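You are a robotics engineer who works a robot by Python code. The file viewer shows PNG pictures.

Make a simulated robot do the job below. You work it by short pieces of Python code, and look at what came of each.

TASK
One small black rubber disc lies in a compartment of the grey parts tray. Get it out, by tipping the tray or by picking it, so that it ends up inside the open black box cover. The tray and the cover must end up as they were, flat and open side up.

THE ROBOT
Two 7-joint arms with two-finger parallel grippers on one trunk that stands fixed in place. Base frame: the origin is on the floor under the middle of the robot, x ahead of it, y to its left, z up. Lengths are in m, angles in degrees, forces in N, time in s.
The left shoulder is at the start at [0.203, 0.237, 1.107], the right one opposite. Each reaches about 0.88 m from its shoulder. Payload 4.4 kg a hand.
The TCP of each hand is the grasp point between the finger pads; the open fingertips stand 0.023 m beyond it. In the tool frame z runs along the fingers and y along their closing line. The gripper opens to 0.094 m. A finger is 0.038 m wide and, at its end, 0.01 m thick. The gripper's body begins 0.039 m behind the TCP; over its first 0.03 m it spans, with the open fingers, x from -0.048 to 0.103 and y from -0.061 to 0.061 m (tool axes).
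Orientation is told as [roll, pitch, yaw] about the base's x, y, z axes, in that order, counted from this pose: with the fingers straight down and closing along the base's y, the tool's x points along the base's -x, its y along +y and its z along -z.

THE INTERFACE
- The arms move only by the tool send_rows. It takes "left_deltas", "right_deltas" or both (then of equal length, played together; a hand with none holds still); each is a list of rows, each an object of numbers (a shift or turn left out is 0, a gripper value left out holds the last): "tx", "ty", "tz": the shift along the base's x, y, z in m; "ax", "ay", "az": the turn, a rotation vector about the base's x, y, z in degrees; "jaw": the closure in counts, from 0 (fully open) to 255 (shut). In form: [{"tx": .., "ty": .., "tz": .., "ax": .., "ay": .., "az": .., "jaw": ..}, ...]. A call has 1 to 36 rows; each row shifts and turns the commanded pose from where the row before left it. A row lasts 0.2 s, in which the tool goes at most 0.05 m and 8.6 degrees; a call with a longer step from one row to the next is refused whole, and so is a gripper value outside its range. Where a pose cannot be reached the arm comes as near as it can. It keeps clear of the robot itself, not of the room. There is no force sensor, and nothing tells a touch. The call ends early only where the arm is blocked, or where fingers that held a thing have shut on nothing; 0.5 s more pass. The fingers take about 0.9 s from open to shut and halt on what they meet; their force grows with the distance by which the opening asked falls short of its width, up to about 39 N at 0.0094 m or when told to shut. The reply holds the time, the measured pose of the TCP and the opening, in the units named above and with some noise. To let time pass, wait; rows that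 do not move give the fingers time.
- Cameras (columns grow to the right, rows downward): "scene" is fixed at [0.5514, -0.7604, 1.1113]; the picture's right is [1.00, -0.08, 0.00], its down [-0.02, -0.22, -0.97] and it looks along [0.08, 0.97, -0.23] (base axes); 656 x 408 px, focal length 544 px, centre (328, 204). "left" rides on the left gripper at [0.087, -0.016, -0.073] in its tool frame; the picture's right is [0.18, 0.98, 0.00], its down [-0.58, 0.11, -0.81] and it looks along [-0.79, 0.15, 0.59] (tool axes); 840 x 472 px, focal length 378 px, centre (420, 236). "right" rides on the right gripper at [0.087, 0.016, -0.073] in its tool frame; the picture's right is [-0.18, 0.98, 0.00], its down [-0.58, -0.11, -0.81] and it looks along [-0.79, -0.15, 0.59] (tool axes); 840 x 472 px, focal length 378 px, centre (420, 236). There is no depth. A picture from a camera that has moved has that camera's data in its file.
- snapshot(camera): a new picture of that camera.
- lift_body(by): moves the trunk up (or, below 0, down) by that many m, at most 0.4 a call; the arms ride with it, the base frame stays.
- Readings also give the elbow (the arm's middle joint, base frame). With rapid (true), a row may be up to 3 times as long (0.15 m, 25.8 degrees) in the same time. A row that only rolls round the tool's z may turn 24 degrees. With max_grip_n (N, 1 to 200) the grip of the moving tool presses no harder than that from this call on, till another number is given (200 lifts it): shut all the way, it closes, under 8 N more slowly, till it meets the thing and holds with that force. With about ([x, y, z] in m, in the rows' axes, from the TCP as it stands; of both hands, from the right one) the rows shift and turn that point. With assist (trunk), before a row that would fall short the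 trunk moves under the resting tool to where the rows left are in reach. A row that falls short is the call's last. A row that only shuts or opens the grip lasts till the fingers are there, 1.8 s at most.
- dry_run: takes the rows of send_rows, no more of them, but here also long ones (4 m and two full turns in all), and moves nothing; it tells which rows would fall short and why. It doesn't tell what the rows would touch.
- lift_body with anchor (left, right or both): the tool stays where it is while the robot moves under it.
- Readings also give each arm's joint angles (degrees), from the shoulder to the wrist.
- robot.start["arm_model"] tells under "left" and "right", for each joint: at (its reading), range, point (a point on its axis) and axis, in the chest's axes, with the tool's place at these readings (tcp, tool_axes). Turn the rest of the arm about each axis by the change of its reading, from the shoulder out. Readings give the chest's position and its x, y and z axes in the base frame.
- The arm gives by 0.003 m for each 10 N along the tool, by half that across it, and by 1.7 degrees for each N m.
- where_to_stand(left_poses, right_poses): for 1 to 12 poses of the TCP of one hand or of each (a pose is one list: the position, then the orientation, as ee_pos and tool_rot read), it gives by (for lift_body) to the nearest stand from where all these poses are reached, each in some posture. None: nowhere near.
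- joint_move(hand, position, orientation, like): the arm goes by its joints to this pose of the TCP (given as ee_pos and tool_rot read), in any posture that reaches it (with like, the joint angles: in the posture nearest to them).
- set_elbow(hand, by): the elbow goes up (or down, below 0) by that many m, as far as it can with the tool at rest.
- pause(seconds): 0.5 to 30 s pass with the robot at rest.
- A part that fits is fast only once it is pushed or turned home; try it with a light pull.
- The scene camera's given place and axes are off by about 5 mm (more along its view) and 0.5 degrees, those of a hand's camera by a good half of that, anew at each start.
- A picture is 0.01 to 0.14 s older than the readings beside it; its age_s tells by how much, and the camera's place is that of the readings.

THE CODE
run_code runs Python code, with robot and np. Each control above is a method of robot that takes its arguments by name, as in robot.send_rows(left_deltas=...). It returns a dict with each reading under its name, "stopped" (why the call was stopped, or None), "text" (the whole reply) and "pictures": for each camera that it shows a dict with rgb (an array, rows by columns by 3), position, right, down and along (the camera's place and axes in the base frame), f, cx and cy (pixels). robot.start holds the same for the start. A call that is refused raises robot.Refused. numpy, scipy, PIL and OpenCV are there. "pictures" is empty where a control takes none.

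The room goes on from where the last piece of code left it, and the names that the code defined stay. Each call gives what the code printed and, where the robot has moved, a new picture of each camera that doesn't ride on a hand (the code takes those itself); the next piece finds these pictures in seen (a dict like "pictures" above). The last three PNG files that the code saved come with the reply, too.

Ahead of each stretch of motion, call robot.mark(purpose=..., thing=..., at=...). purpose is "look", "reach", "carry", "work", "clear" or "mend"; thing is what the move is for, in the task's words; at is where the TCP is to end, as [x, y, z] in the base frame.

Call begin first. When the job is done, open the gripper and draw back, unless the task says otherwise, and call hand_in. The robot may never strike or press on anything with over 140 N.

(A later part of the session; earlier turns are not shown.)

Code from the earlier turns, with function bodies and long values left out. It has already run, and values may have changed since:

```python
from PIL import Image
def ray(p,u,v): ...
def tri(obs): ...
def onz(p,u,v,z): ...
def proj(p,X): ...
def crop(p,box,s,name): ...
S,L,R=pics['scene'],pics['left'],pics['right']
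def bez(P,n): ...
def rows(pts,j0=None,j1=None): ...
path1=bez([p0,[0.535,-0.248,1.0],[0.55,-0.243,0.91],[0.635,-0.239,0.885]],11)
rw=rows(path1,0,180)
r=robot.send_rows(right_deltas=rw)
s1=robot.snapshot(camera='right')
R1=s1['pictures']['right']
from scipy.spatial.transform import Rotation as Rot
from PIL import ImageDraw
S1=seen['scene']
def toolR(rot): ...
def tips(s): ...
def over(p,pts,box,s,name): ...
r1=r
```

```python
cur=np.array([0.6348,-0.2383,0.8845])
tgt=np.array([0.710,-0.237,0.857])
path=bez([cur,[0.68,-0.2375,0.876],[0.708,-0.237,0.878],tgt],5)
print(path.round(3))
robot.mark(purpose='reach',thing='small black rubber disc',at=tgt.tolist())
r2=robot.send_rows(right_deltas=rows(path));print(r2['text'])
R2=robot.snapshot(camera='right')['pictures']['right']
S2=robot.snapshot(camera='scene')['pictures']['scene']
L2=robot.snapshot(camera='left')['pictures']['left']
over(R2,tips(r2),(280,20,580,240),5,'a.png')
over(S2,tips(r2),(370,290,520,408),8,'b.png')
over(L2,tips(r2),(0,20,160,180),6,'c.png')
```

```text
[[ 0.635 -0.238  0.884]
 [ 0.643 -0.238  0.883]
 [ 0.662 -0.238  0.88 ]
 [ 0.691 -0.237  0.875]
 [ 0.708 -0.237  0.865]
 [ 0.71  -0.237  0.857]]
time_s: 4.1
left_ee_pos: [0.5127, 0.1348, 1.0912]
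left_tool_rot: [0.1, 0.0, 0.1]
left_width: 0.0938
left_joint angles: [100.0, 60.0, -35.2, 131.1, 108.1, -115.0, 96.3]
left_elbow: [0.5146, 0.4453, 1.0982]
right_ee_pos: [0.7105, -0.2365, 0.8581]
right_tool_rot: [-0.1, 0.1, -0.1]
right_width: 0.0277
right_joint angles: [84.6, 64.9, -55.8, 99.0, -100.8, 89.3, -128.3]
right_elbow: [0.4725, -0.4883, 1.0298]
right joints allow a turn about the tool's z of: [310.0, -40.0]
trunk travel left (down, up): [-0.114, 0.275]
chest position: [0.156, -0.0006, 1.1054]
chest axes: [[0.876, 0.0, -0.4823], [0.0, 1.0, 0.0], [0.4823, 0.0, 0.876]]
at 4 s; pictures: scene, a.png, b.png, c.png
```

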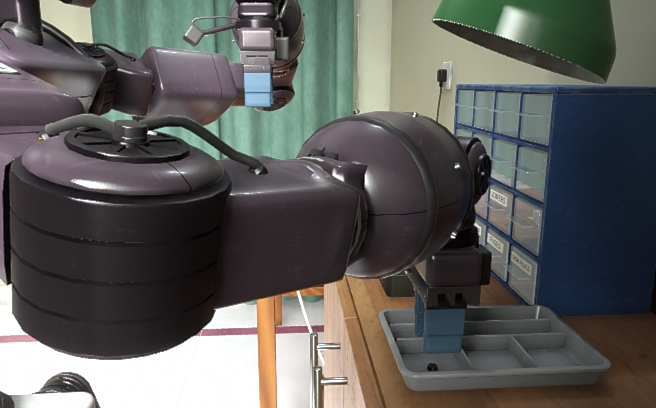

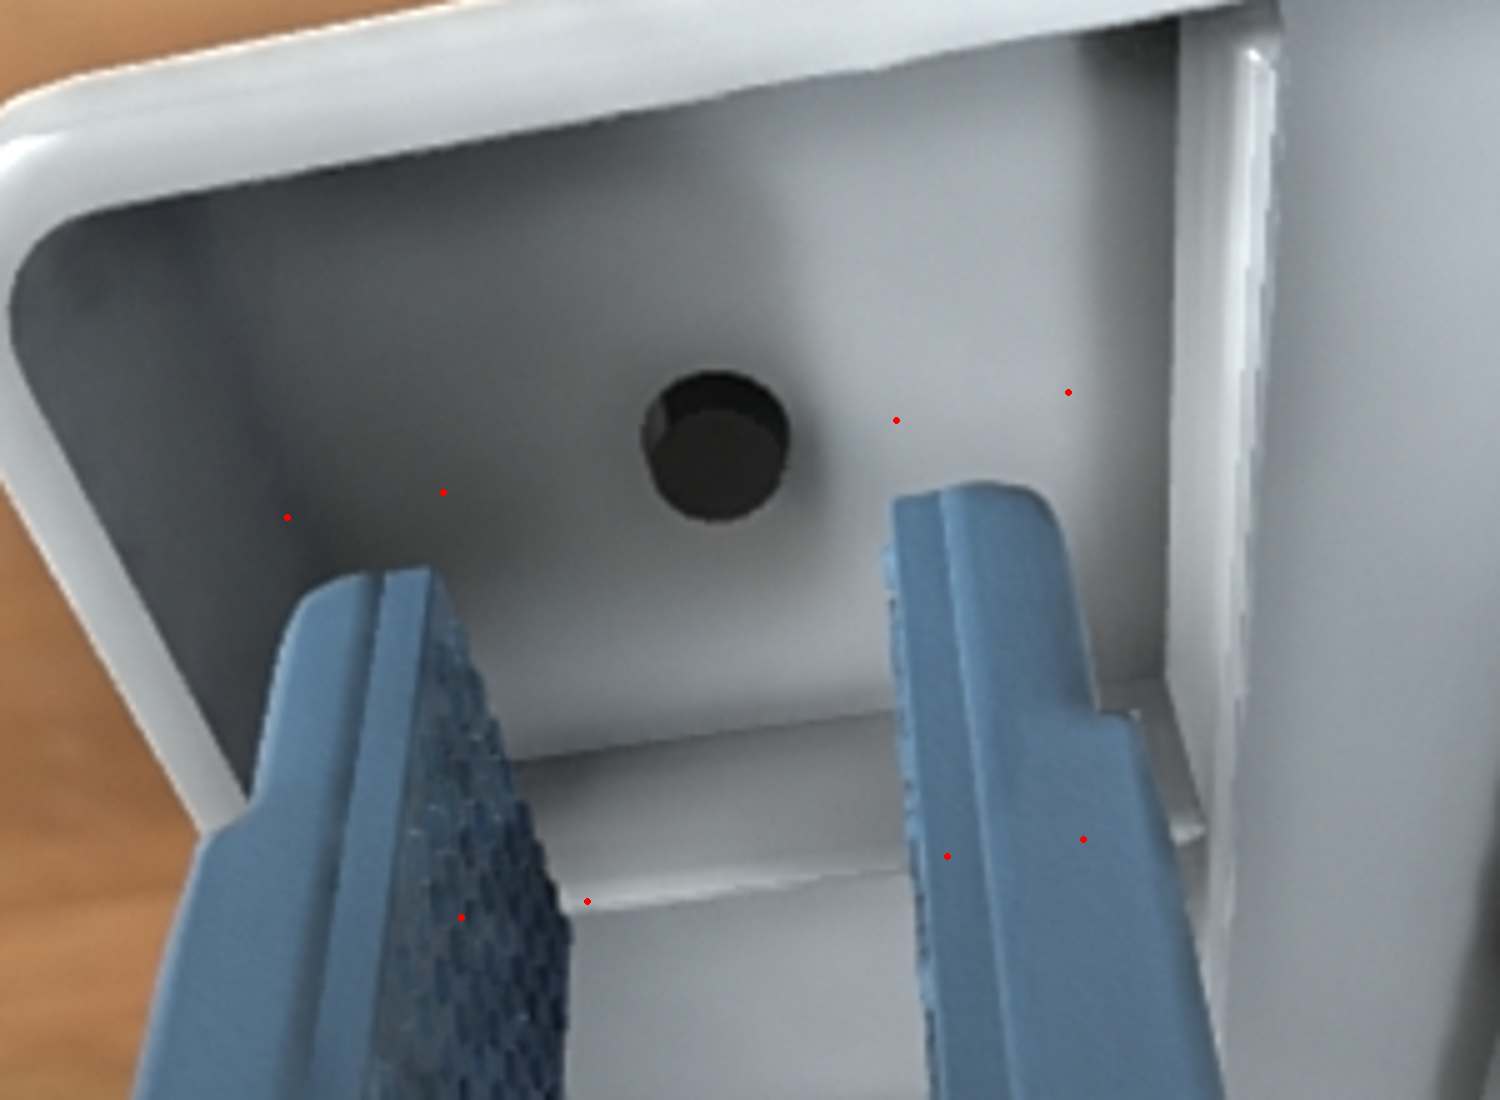

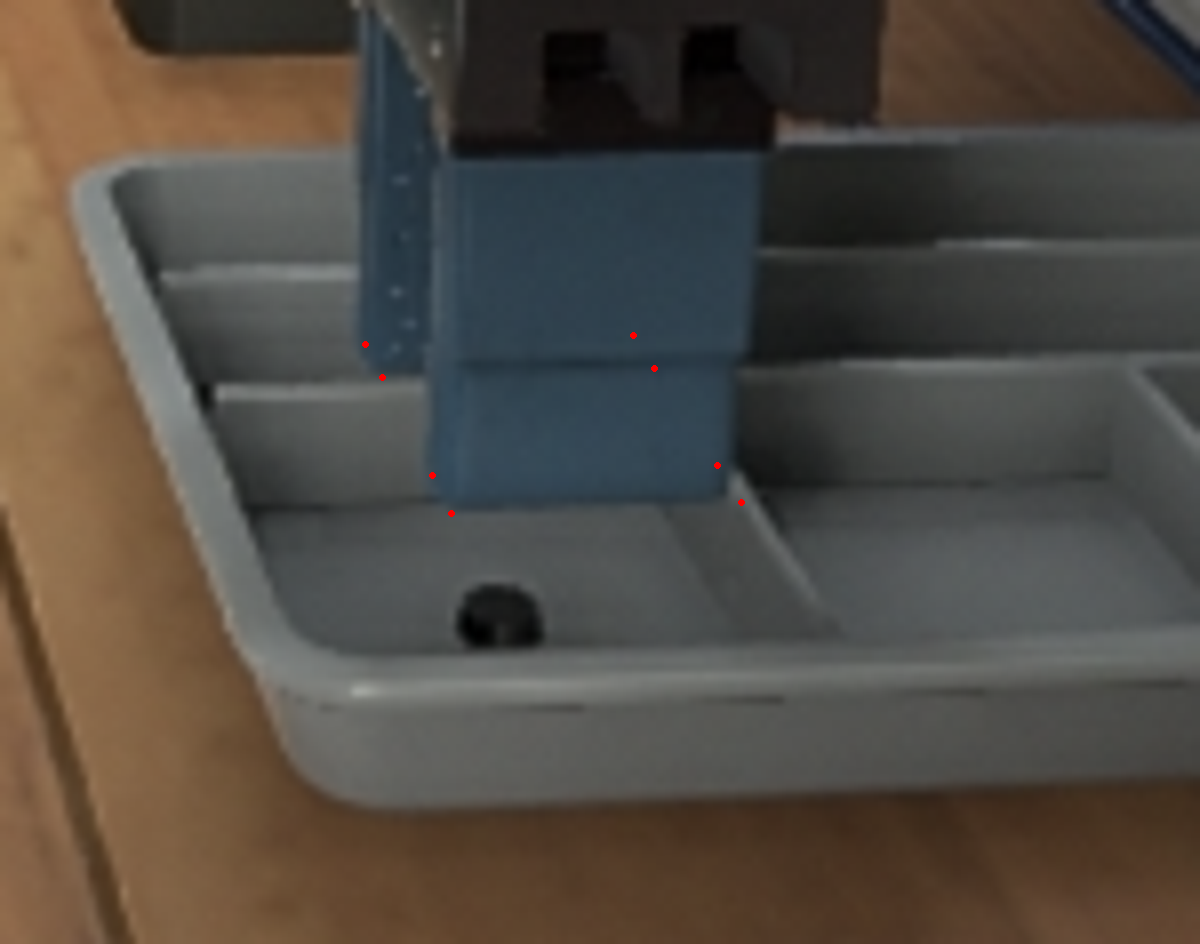

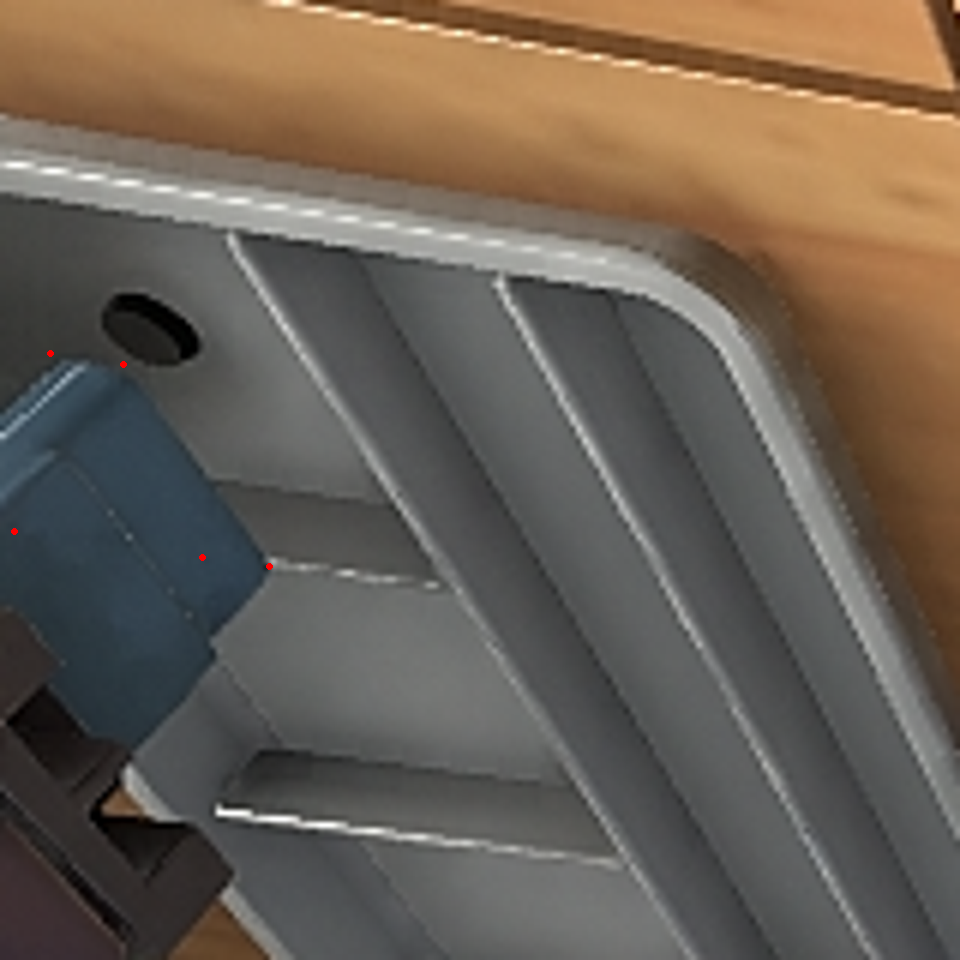

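```python
print('top R',tri([(R,458.8,88.8),(R1,447.2,193.7),(R2,423.8,113.2)]))
print('top R12',tri([(R1,447.2,193.7),(R2,423.8,113.2)]))
print('top S+R2',tri([(S2,432.5+1.3,365.4+0.3),(R2,423.8,113.2)]))
print('top S+L',tri([(S2,432.5+1.3,365.4+0.3),(L2,143/6,20+332/6)]))
print('floor corner',tri([(S2,370+975/8-40+1.3,270+652/8+0.3),(R2,280+1167/5,20+680/5)]))
print('J1',tri([(S2,454.5+1.3,338.3),(R2,280+1205/5,20+832/5),(R,490,115.3)]))
for z in [0.800,0.802,0.804,0.806,0.808,0.810]:
    print(z,'bottom',onz(R2,423.2,107,z),onz(R1,447,190,z),onz(S2,432.5+1.3,290+630/8+.3,z),'top',onz(R2,423.8,113.2,z),onz(S2,432.5+1.3,365.7,z))
print(R2['position'],R1['position'])
crop(R2,(400,85,450,135),16,'a.png');crop(S2,(420,355,446,379),30,'b.png')
```

```text
top R (array([ 0.7128, -0.2372,  0.8044]), [0.0013, 0.0005, 0.0012])
top R12 (array([ 0.7171, -0.2374,  0.8005]), [0.0003, 0.0003])
top S+R2 (array([ 0.7083, -0.2367,  0.8093]), [0.0021, 0.0021])
top S+L (array([ 0.7074, -0.2343,  0.8067]), [0.0001, 0.0001])
floor corner (array([ 0.7397, -0.2028,  0.8062]), [0.0015, 0.0015])
J1 (array([ 0.7419, -0.2028,  0.8231]), [0.0016, 0.0013, 0.0009])
0.8 bottom [ 0.7145 -0.2375  0.8   ] [ 0.7142 -0.2369  0.8   ] [ 0.7089 -0.2298  0.8   ] top [ 0.7174 -0.2378  0.8   ] [ 0.7108 -0.2228  0.8   ]
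0.802 bottom [ 0.7131 -0.2373  0.802 ] [ 0.7121 -0.2367  0.802 ] [ 0.7079 -0.2332  0.802 ] top [ 0.716  -0.2376  0.802 ] [ 0.7098 -0.2262  0.802 ]
0.804 bottom [ 0.7118 -0.237   0.804 ] [ 0.71   -0.2365  0.804 ] [ 0.7069 -0.2366  0.804 ] top [ 0.7146 -0.2373  0.804 ] [ 0.7088 -0.2297  0.804 ]
0.806 bottom [ 0.7104 -0.2368  0.806 ] [ 0.7078 -0.2363  0.806 ] [ 0.7059 -0.24    0.806 ] top [ 0.7132 -0.2371  0.806 ] [ 0.7078 -0.2331  0.806 ]
0.808 bottom [ 0.709  -0.2366  0.808 ] [ 0.7057 -0.2361  0.808 ] [ 0.7049 -0.2434  0.808 ] top [ 0.7118 -0.2368  0.808 ] [ 0.7068 -0.2366  0.808 ]
0.81 bottom [ 0.7077 -0.2363  0.81  ] [ 0.7036 -0.2359  0.81  ] [ 0.7039 -0.2468  0.81  ] top [ 0.7104 -0.2366  0.81  ] [ 0.7057 -0.24    0.81  ]
[ 0.624  -0.2215  0.9325] [ 0.548  -0.2217  0.9566]
at 4 s; pictures: a.png, b.png
```

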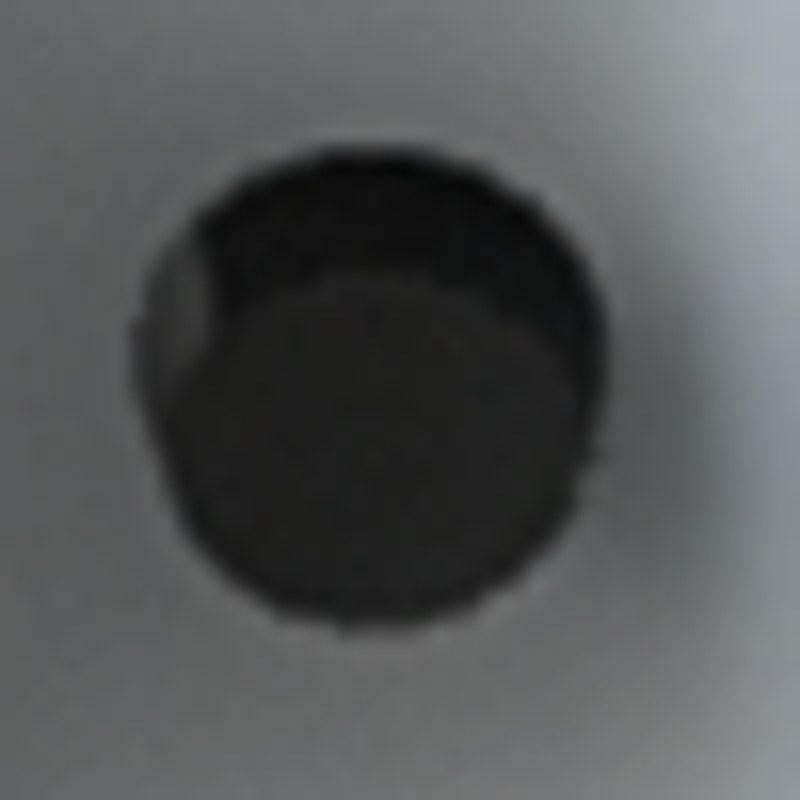

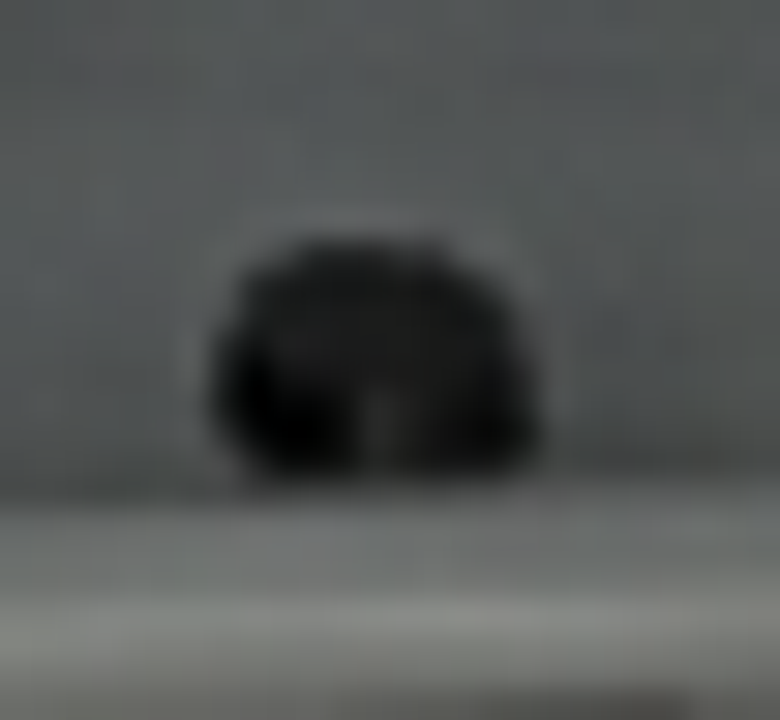

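```python
robot.mark(purpose='reach',thing='small black rubber disc',at=[0.709,-0.2365,0.827])
r3=robot.send_rows(right_deltas=[dict(tx=-0.001,tz=-0.009),dict(tx=-0.0005,tz=-0.012),dict(tz=-0.007),dict(tz=-0.0025)]);print(r3['text'])
R3=robot.snapshot(camera='right')['pictures']['right']
S3=robot.snapshot(camera='scene')['pictures']['scene']
L3=robot.snapshot(camera='left')['pictures']['left']
over(R3,tips(r3),(280,50,580,270),5,'a.png')
over(S3,tips(r3),(370,290,520,408),8,'b.png')
over(L3,tips(r3),(0,20,120,140),8,'c.png')
```

```text
time_s: 5.2
left_ee_pos: [0.5124, 0.1349, 1.0915]
left_tool_rot: [0.0, 0.0, 0.1]
left_width: 0.0938
left_joint angles: [100.0, 60.0, -35.3, 131.1, 108.1, -115.0, 96.2]
left_elbow: [0.5146, 0.4453, 1.0982]
right_ee_pos: [0.7073, -0.2369, 0.8271]
right_tool_rot: [0.0, 0.1, -0.1]
right_width: 0.0277
right_joint angles: [82.3, 63.8, -57.0, 98.1, -103.1, 86.6, -128.5]
right_elbow: [0.4709, -0.4901, 1.0188]
right joints allow a turn about the tool's z of: [310.0, -40.0]
trunk travel left (down, up): [-0.114, 0.275]
chest position: [0.1556, -0.0005, 1.1056]
chest axes: [[0.8763, 0.0, -0.4817], [0.0, 1.0, -0.0001], [0.4817, 0.0001, 0.8763]]
at 5 s; pictures: scene, a.png, b.png, c.png
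```

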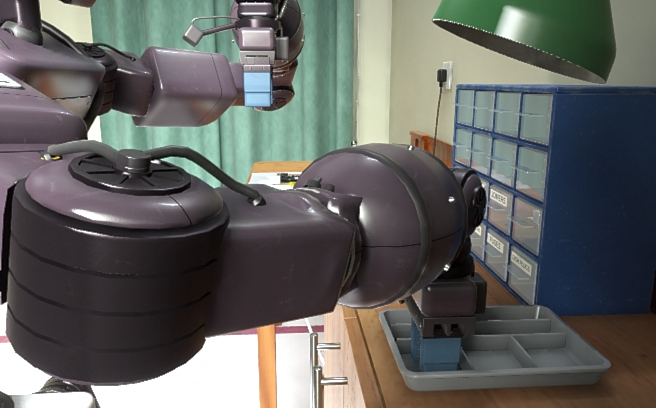

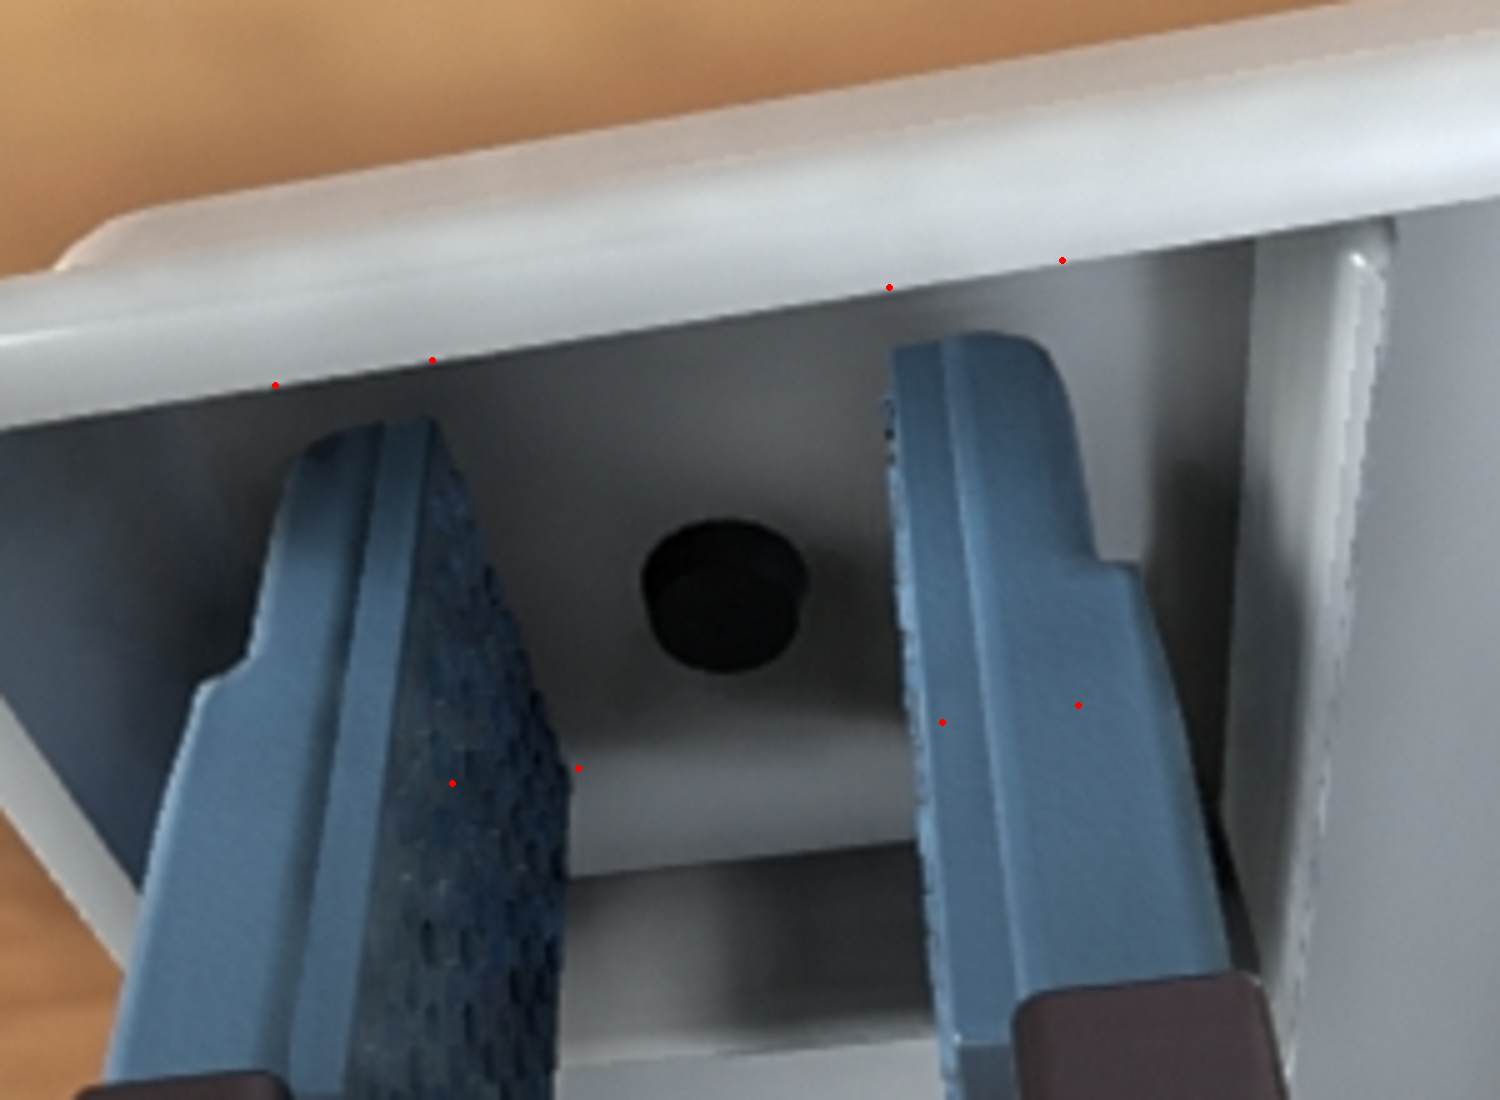

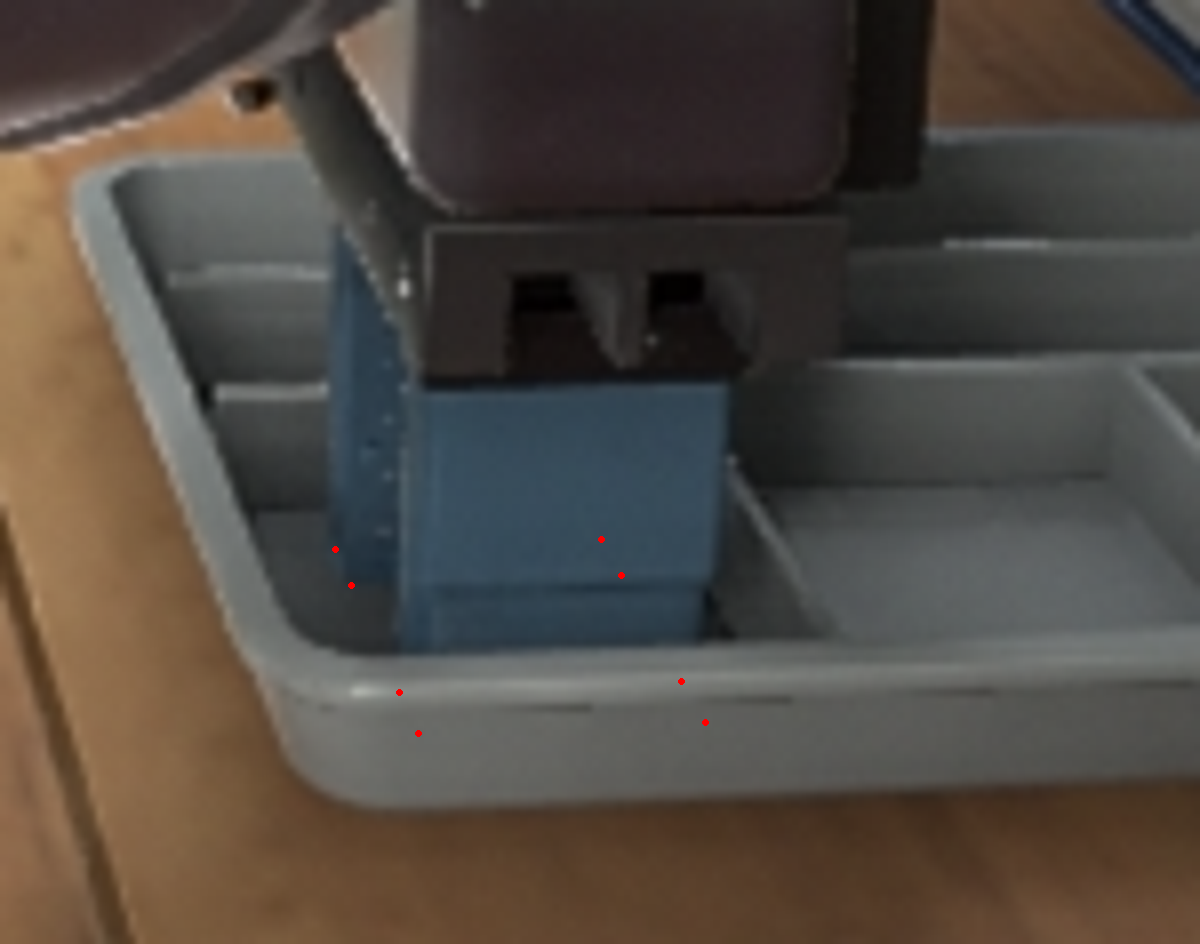

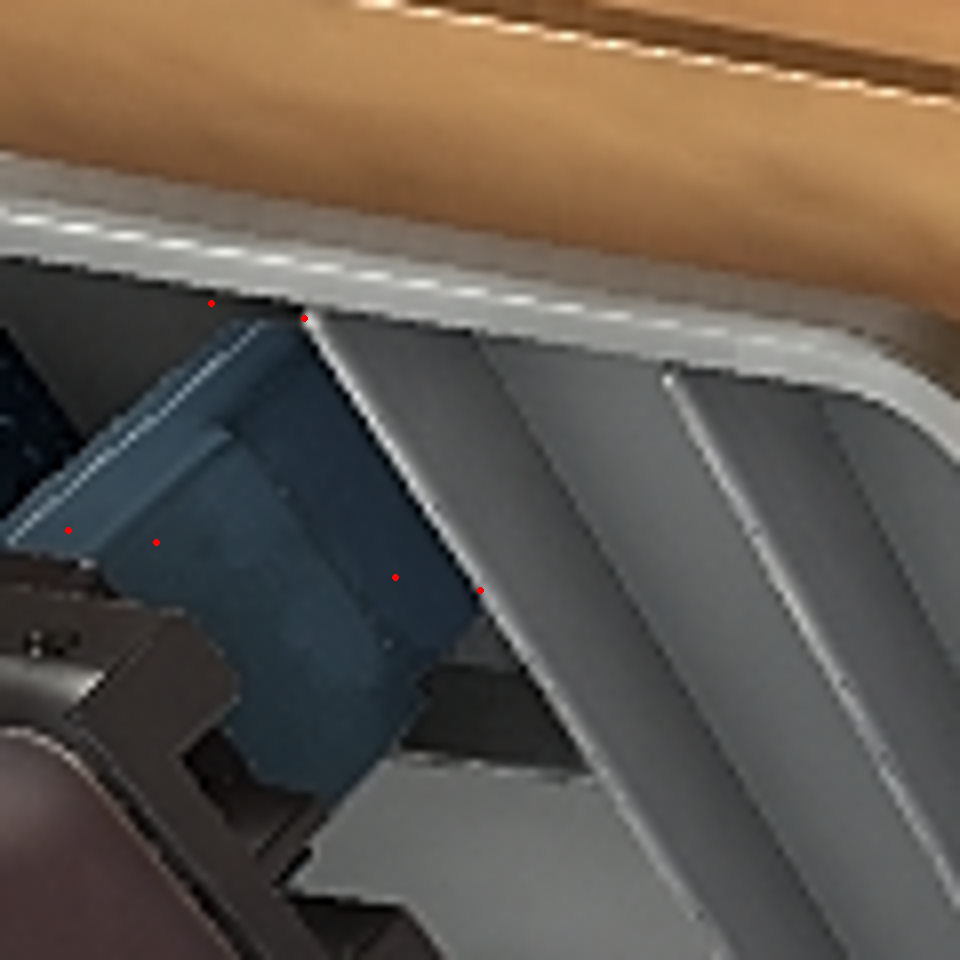

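```python
robot.mark(purpose='reach',thing='small black rubber disc',at=[0.708,-0.237,0.827])
r4=robot.send_rows(right_deltas=[dict(jaw=255)],max_grip_n=13);print(r4['text'])
R4=robot.snapshot(camera='right')['pictures']['right']
crop(R4,(280,50,580,270),5,'a.png')
```

```text
time_s: 7.2
left_ee_pos: [0.5127, 0.1348, 1.0912]
left_tool_rot: [0.1, 0.0, 0.1]
left_width: 0.0938
left_joint angles: [100.0, 60.0, -35.3, 131.1, 108.1, -115.0, 96.3]
left_elbow: [0.5146, 0.4453, 1.0982]
right_ee_pos: [0.7085, -0.2374, 0.827]
right_tool_rot: [0.0, 0.1, -0.1]
right_width: 0.0106
right_joint angles: [82.4, 63.8, -57.0, 98.0, -103.1, 86.6, -128.6]
right_elbow: [0.469, -0.4879, 1.0174]
right joints allow a turn about the tool's z of: [310.0, -40.0]
trunk travel left (down, up): [-0.114, 0.275]
chest position: [0.1559, -0.0006, 1.1054]
chest axes: [[0.8761, 0.0, -0.4822], [0.0, 1.0, 0.0], [0.4822, 0.0, 0.8761]]
at 7 s; pictures: scene, a.png
```

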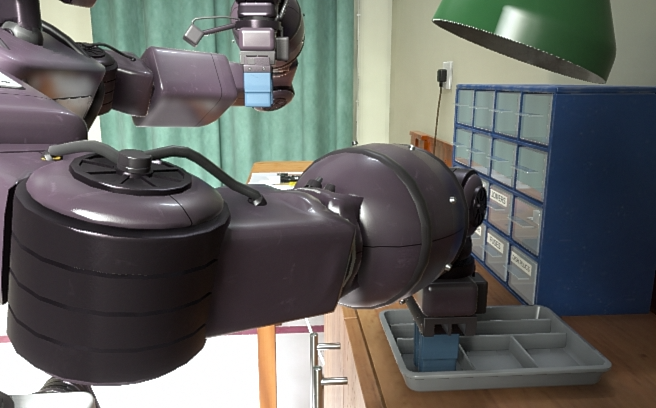

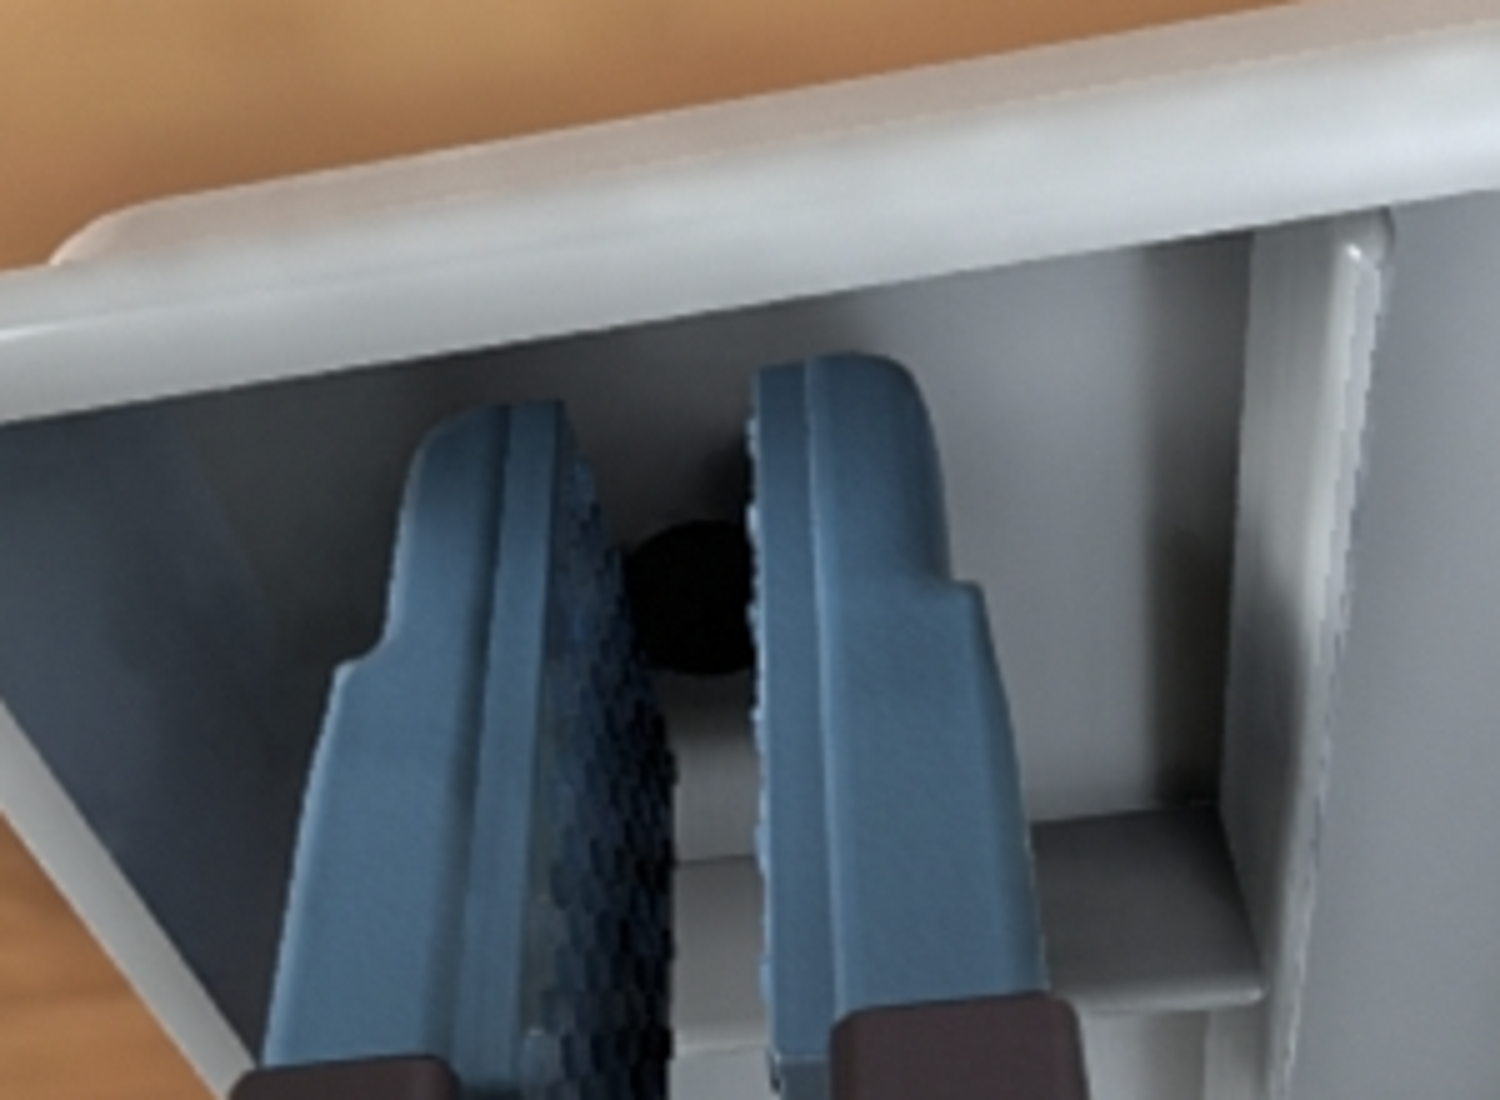

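```python
for n,(u,v) in dict(block1=(440,555),block2=(500,548),block3=(530,580),strip1=(600,280),strip2=(720,260),strip3=(495,545),strip4=(575,565),wall=(830,572)).items():
    print(n,onz(R,610+u/6,10+v/6,0.803))
cur=np.array([0.7082,-0.237,0.827]);tgt=np.array([0.742,0.052,0.868])
# rise straight out of the compartment, then arc over to the cover
from scipy.interpolate import PchipInterpolator
W=np.array([cur,cur+[0,0,0.025],[0.710,-0.222,0.874],[0.718,-0.15,0.884],[0.734,-0.02,0.884],[0.741,0.042,0.877],tgt])
s=np.r_[0,np.cumsum(np.linalg.norm(np.diff(W,axis=0),axis=1))]
w=np.array([.008,.015,.02,.026,.034,.04,.04,.04,.04,.034,.024,.014,.006]);q=np.r_[0,np.cumsum(w)]/w.sum()*s[-1]
pathc=PchipInterpolator(s,W)(q);print(pathc.round(3))
print(robot.dry_run(right_deltas=rows(pathc)+[dict(tz=-0.04)])['text'])
```

```text
block1 [0.784  0.0384 0.803 ]
block2 [0.7845 0.0501 0.803 ]
block3 [0.7941 0.0594 0.803 ]
strip1 [0.7251 0.0464 0.803 ]
strip2 [0.7251 0.0669 0.803 ]
strip3 [0.7835 0.0488 0.803 ]
strip4 [0.7919 0.0672 0.803 ]
wall [0.8038 0.121  0.803 ]
[[ 0.708 -0.237  0.827]
 [ 0.708 -0.237  0.835]
 [ 0.708 -0.237  0.85 ]
 [ 0.709 -0.229  0.868]
 [ 0.711 -0.21   0.878]
 [ 0.715 -0.176  0.883]
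 [ 0.72  -0.136  0.884]
 [ 0.724 -0.097  0.884]
 [ 0.729 -0.058  0.884]
 [ 0.734 -0.02   0.884]
 [ 0.738  0.014  0.882]
 [ 0.74   0.037  0.878]
 [ 0.742  0.048  0.873]
 [ 0.742  0.052  0.868]]
every row is in reach
at 7 s; pictures: scene
```

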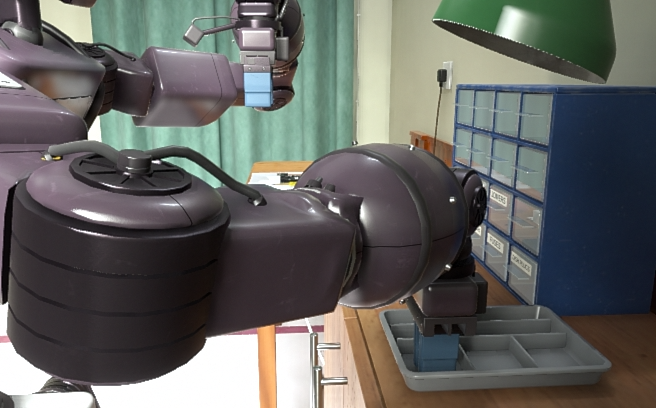

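```python
robot.mark(purpose='carry',thing='small black rubber disc',at=tgt.tolist())
r5=robot.send_rows(right_deltas=rows(pathc));print(r5['text'])
R5=robot.snapshot(camera='right')['pictures']['right']
L5=robot.snapshot(camera='left')['pictures']['left']
crop(R5,(150,0,700,300),3,'a.png');crop(L5,(0,20,420,260),3,'b.png')
```

```text
time_s: 10.3
left_ee_pos: [0.5126, 0.1347, 1.0913]
left_tool_rot: [0.1, 0.0, 0.1]
left_width: 0.0938
left_joint angles: [100.0, 60.0, -35.3, 131.1, 108.1, -115.0, 96.3]
left_elbow: [0.5146, 0.4453, 1.0982]
right_ee_pos: [0.7422, 0.0531, 0.8684]
right_tool_rot: [0.0, 0.1, 0.0]
right_width: 0.0106
right_joint angles: [102.0, 27.7, -63.5, 73.0, -105.9, 93.3, -115.1]
right_elbow: [0.5706, -0.248, 1.0179]
right joints allow a turn about the tool's z of: [300.0, -50.0]
trunk travel left (down, up): [-0.114, 0.275]
chest position: [0.1559, -0.0007, 1.1055]
chest axes: [[0.8761, 0.0001, -0.4821], [-0.0001, 1.0, 0.0001], [0.4821, -0.0001, 0.8761]]
at 10 s; pictures: scene, a.png, b.png
```

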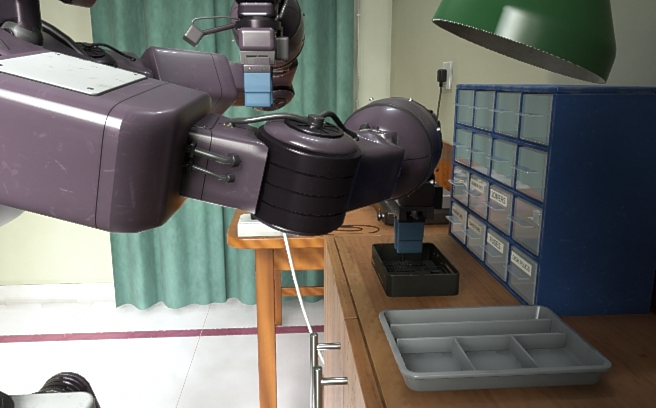

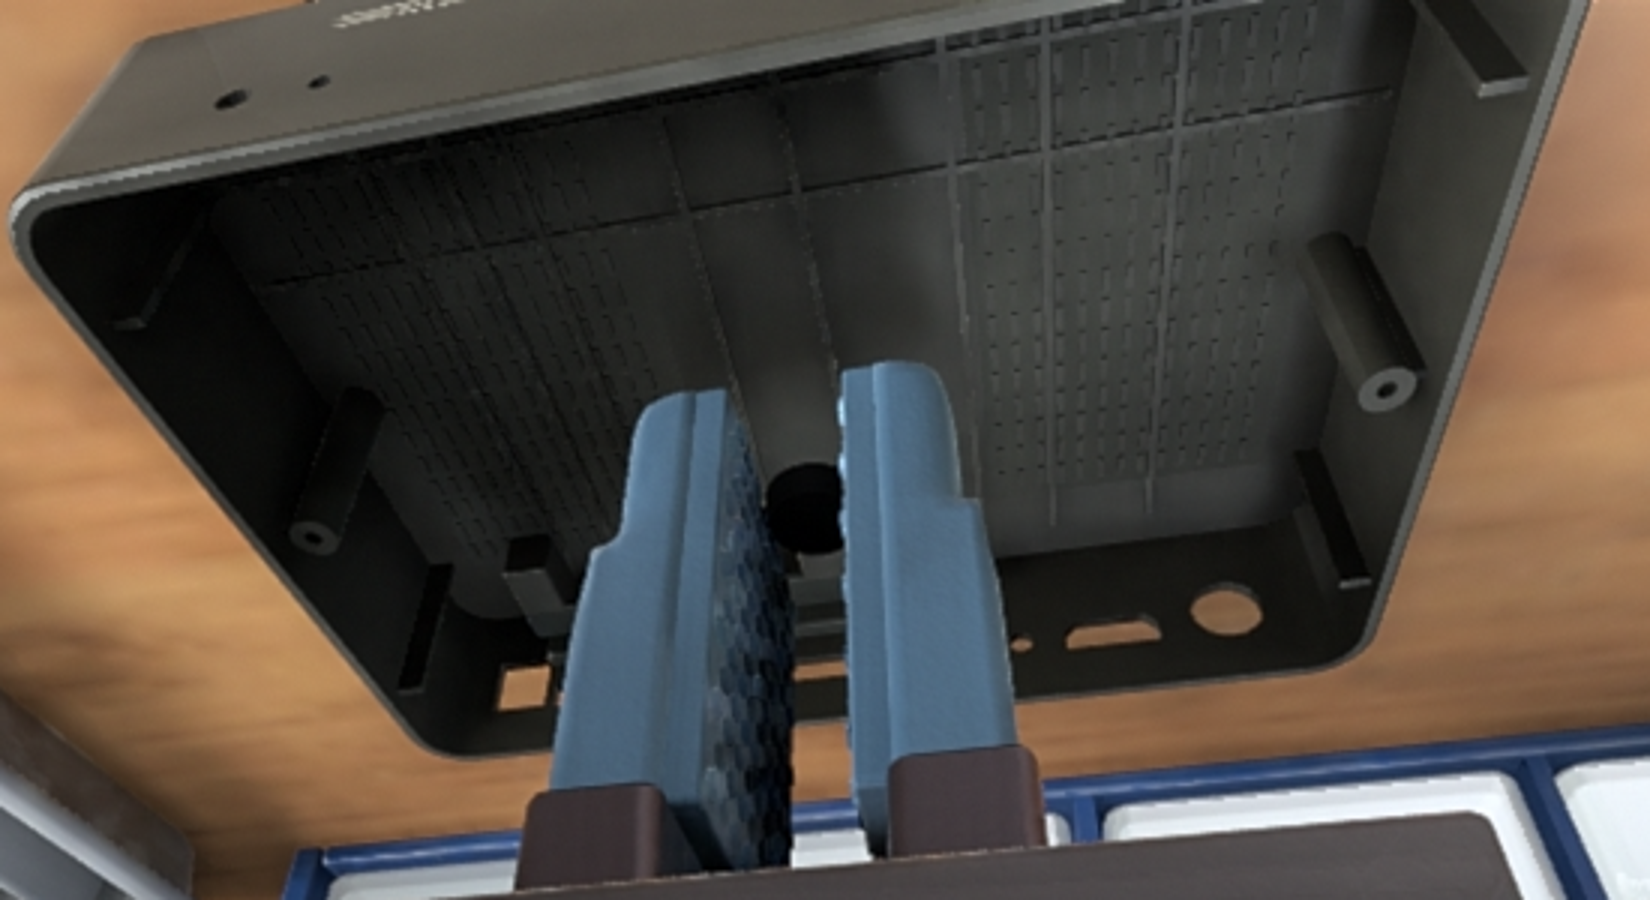

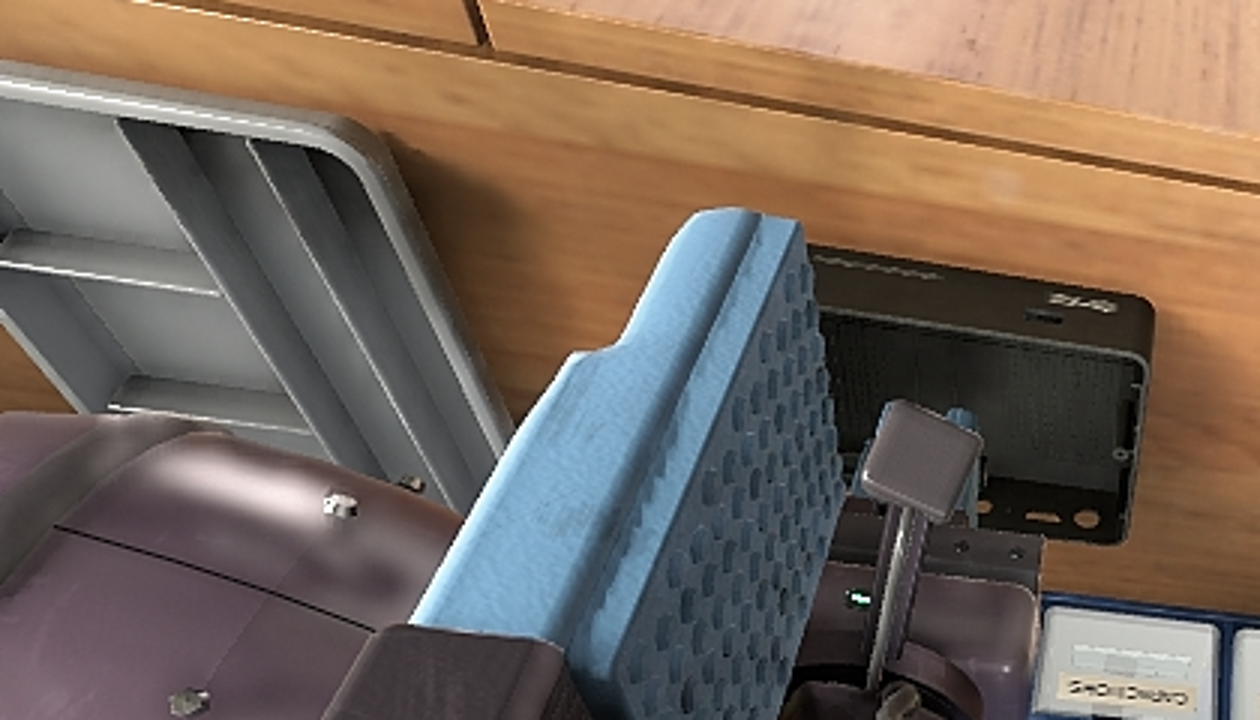

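```python
for (a,b),(c,d) in [((797,191),(590,311)),((950,165),(702,292)),((1178,128),(862,267)),((688,210),(503,325))]:
    print(tri([(R5,150+a/3,b/3),(R,610+c/6,10+d/6)]),onz(R5,150+a/3,b/3,0.805))
print('post',tri([(R5,150+1388/3,389/3),(R,610+1012/6,10+440/6)]),tri([(R5,150+1388/3,389/3),(L,1121/3,20+455/3)]))
print('hole',tri([(R5,150+1226/3,608/3),(R,610+780/6,10+641/6)]))
print('scene: cover near wall top/bottom', [ (lambda o,d:(o+d*(-0.031-o[1])/d[1]).round(4))(*ray(S,320+u/4+1.3,200+v/4+.3)) for u,v in [(410,298),(410,384)]])
print('tray near wall bottom',[(lambda o,d:(o+d*(-0.274-o[1])/d[1]).round(4))(*ray(S,320+500/4+1.3,200+762/4+.3))])
```

```text
(array([0.7346, 0.051 , 0.797 ]), [0.0009, 0.0009]) [0.7292 0.0521 0.805 ]
(array([0.7352, 0.0714, 0.7959]), [0.0008, 0.0008]) [0.7294 0.0713 0.805 ]
(array([0.737 , 0.101 , 0.7937]), [0.0008, 0.0008]) [0.7298 0.0985 0.805 ]
(array([0.7349, 0.0359, 0.7964]), [0.0009, 0.0009]) [0.7291 0.038  0.805 ]
post (array([0.7608, 0.124 , 0.8219]), [0.0006, 0.0006]) (array([0.7598, 0.1236, 0.8227]), [0.0004, 0.0004])
hole (array([0.8127, 0.1112, 0.8119]), [0.0001, 0.0001])
scene: cover near wall top/bottom [array([ 0.7465, -0.031 ,  0.8346]), array([ 0.7479, -0.031 ,  0.8014])]
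tray near wall bottom [array([ 0.7099, -0.274 ,  0.8008])]
at 10 s; pictures: none, as the robot has not moved
```

```python
robot.mark(purpose='carry',thing='small black rubber disc',at=[0.749,0.061,0.8275])
r6=robot.send_rows(right_deltas=[dict(tx=0.003,ty=0.004,tz=-0.009),dict(tx=0.003,ty=0.0035,tz=-0.015),dict(tx=0.001,ty=0.001,tz=-0.011),dict(tz=-0.0055)]);print(r6['text'])
R6=robot.snapshot(camera='right')['pictures']['right']
crop(R6,(150,0,700,300),3,'a.png')
```

```text
time_s: 11.4
left_ee_pos: [0.5128, 0.1348, 1.0911]
left_tool_rot: [0.1, 0.0, 0.1]
left_width: 0.0938
left_joint angles: [100.0, 60.0, -35.3, 131.1, 108.1, -115.0, 96.3]
left_elbow: [0.5146, 0.4453, 1.0982]
right_ee_pos: [0.7497, 0.0607, 0.827]
right_tool_rot: [0.0, 0.2, 0.0]
right_width: 0.0106
right_joint angles: [100.4, 24.7, -65.5, 67.9, -107.7, 89.5, -117.3]
right_elbow: [0.5647, -0.2329, 0.9992]
right joints allow a turn about the tool's z of: [310.0, -50.0]
trunk travel left (down, up): [-0.114, 0.275]
chest position: [0.156, -0.0006, 1.1054]
chest axes: [[0.8759, 0.0, -0.4824], [0.0, 1.0, 0.0], [0.4824, 0.0, 0.8759]]
at 11 s; pictures: scene, a.png
```

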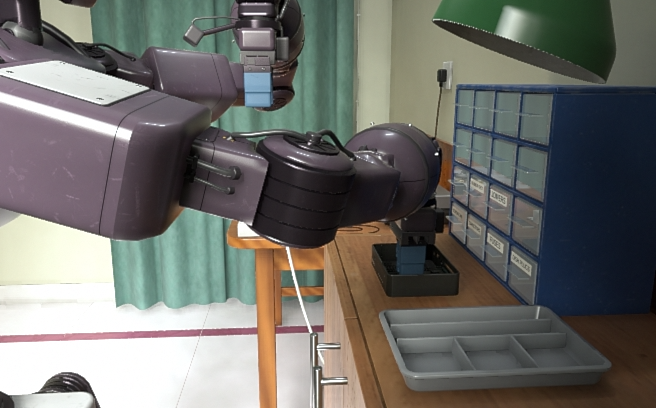

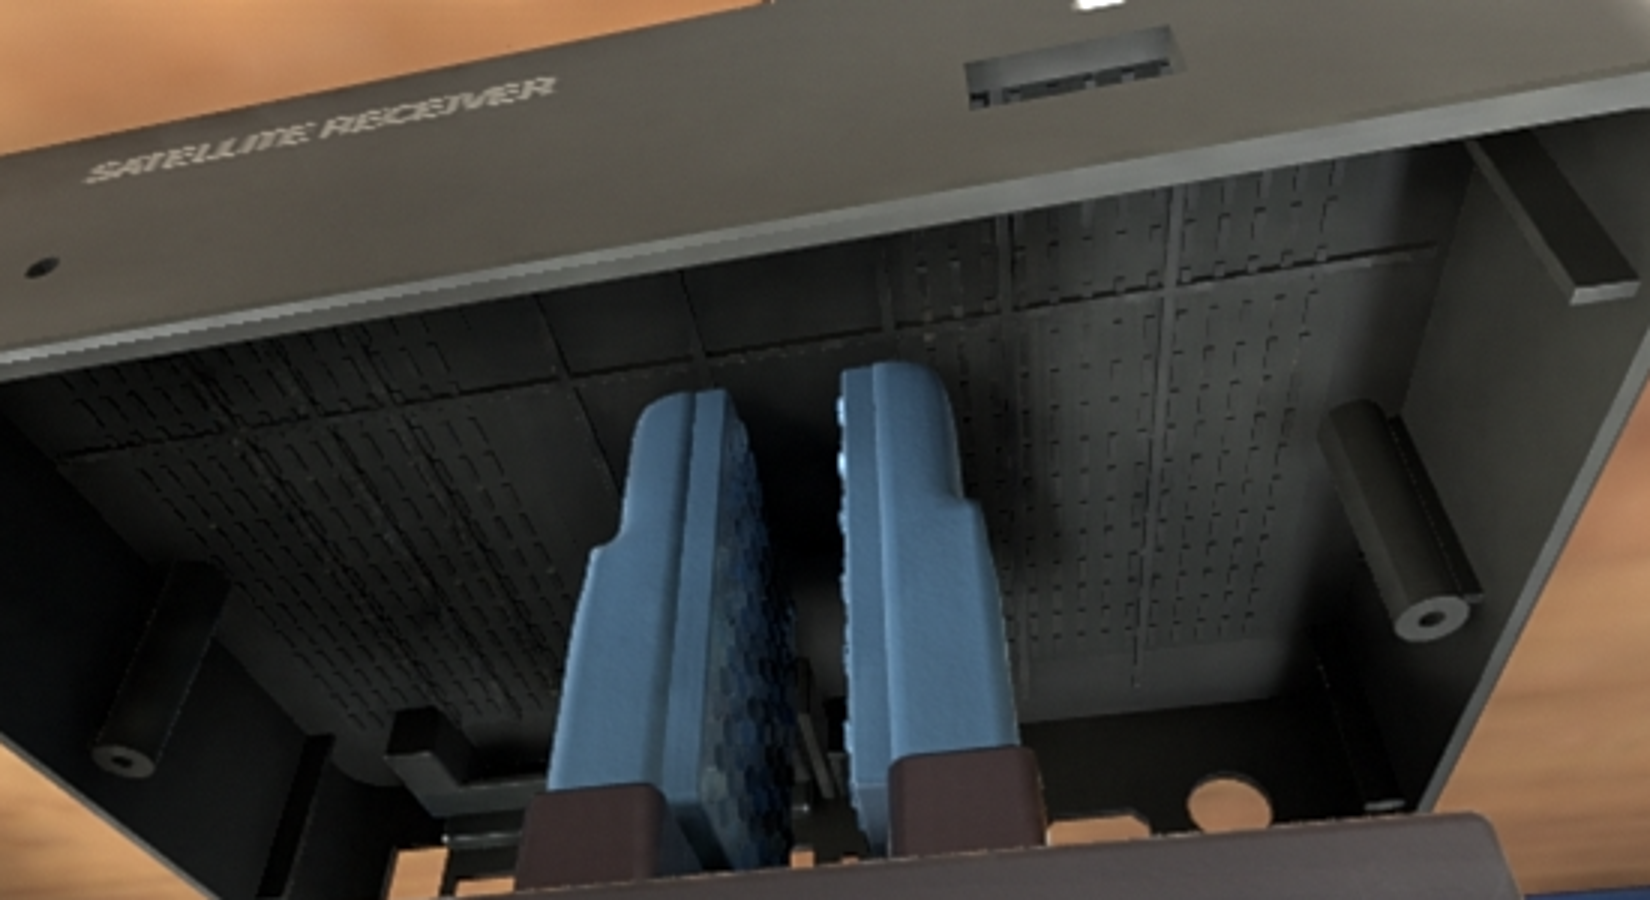

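```python
for (a,b),(c,d) in [((797,191),(702,360)),((950,165),(888,330)),((1178,128),(1168,290)),((688,210),(568,381))]:
    print(tri([(R5,150+a/3,b/3),(R6,150+c/3,d/3)]))
print('tray disc base, same method',tri([(R2,423.2,107),(R3,280+725/5,50+580/5)]))
g=(np.clip(R6['rgb']/255.*3,0,1)**0.7*255).astype('uint8');crop(dict(rgb=g),(360,110,480,230),8,'a.png')
```

```text
(array([0.7313, 0.0518, 0.8014]), [0.0002, 0.0002])
(array([0.7311, 0.0713, 0.8019]), [0.0, 0.0])
(array([0.7313, 0.0988, 0.8023]), [0.0004, 0.0004])
(array([0.7313, 0.0373, 0.8013]), [0.0002, 0.0002])
tray disc base, same method (array([ 0.7189, -0.2382,  0.7935]), [0.0001, 0.0001])
at 11 s; pictures: a.png
```

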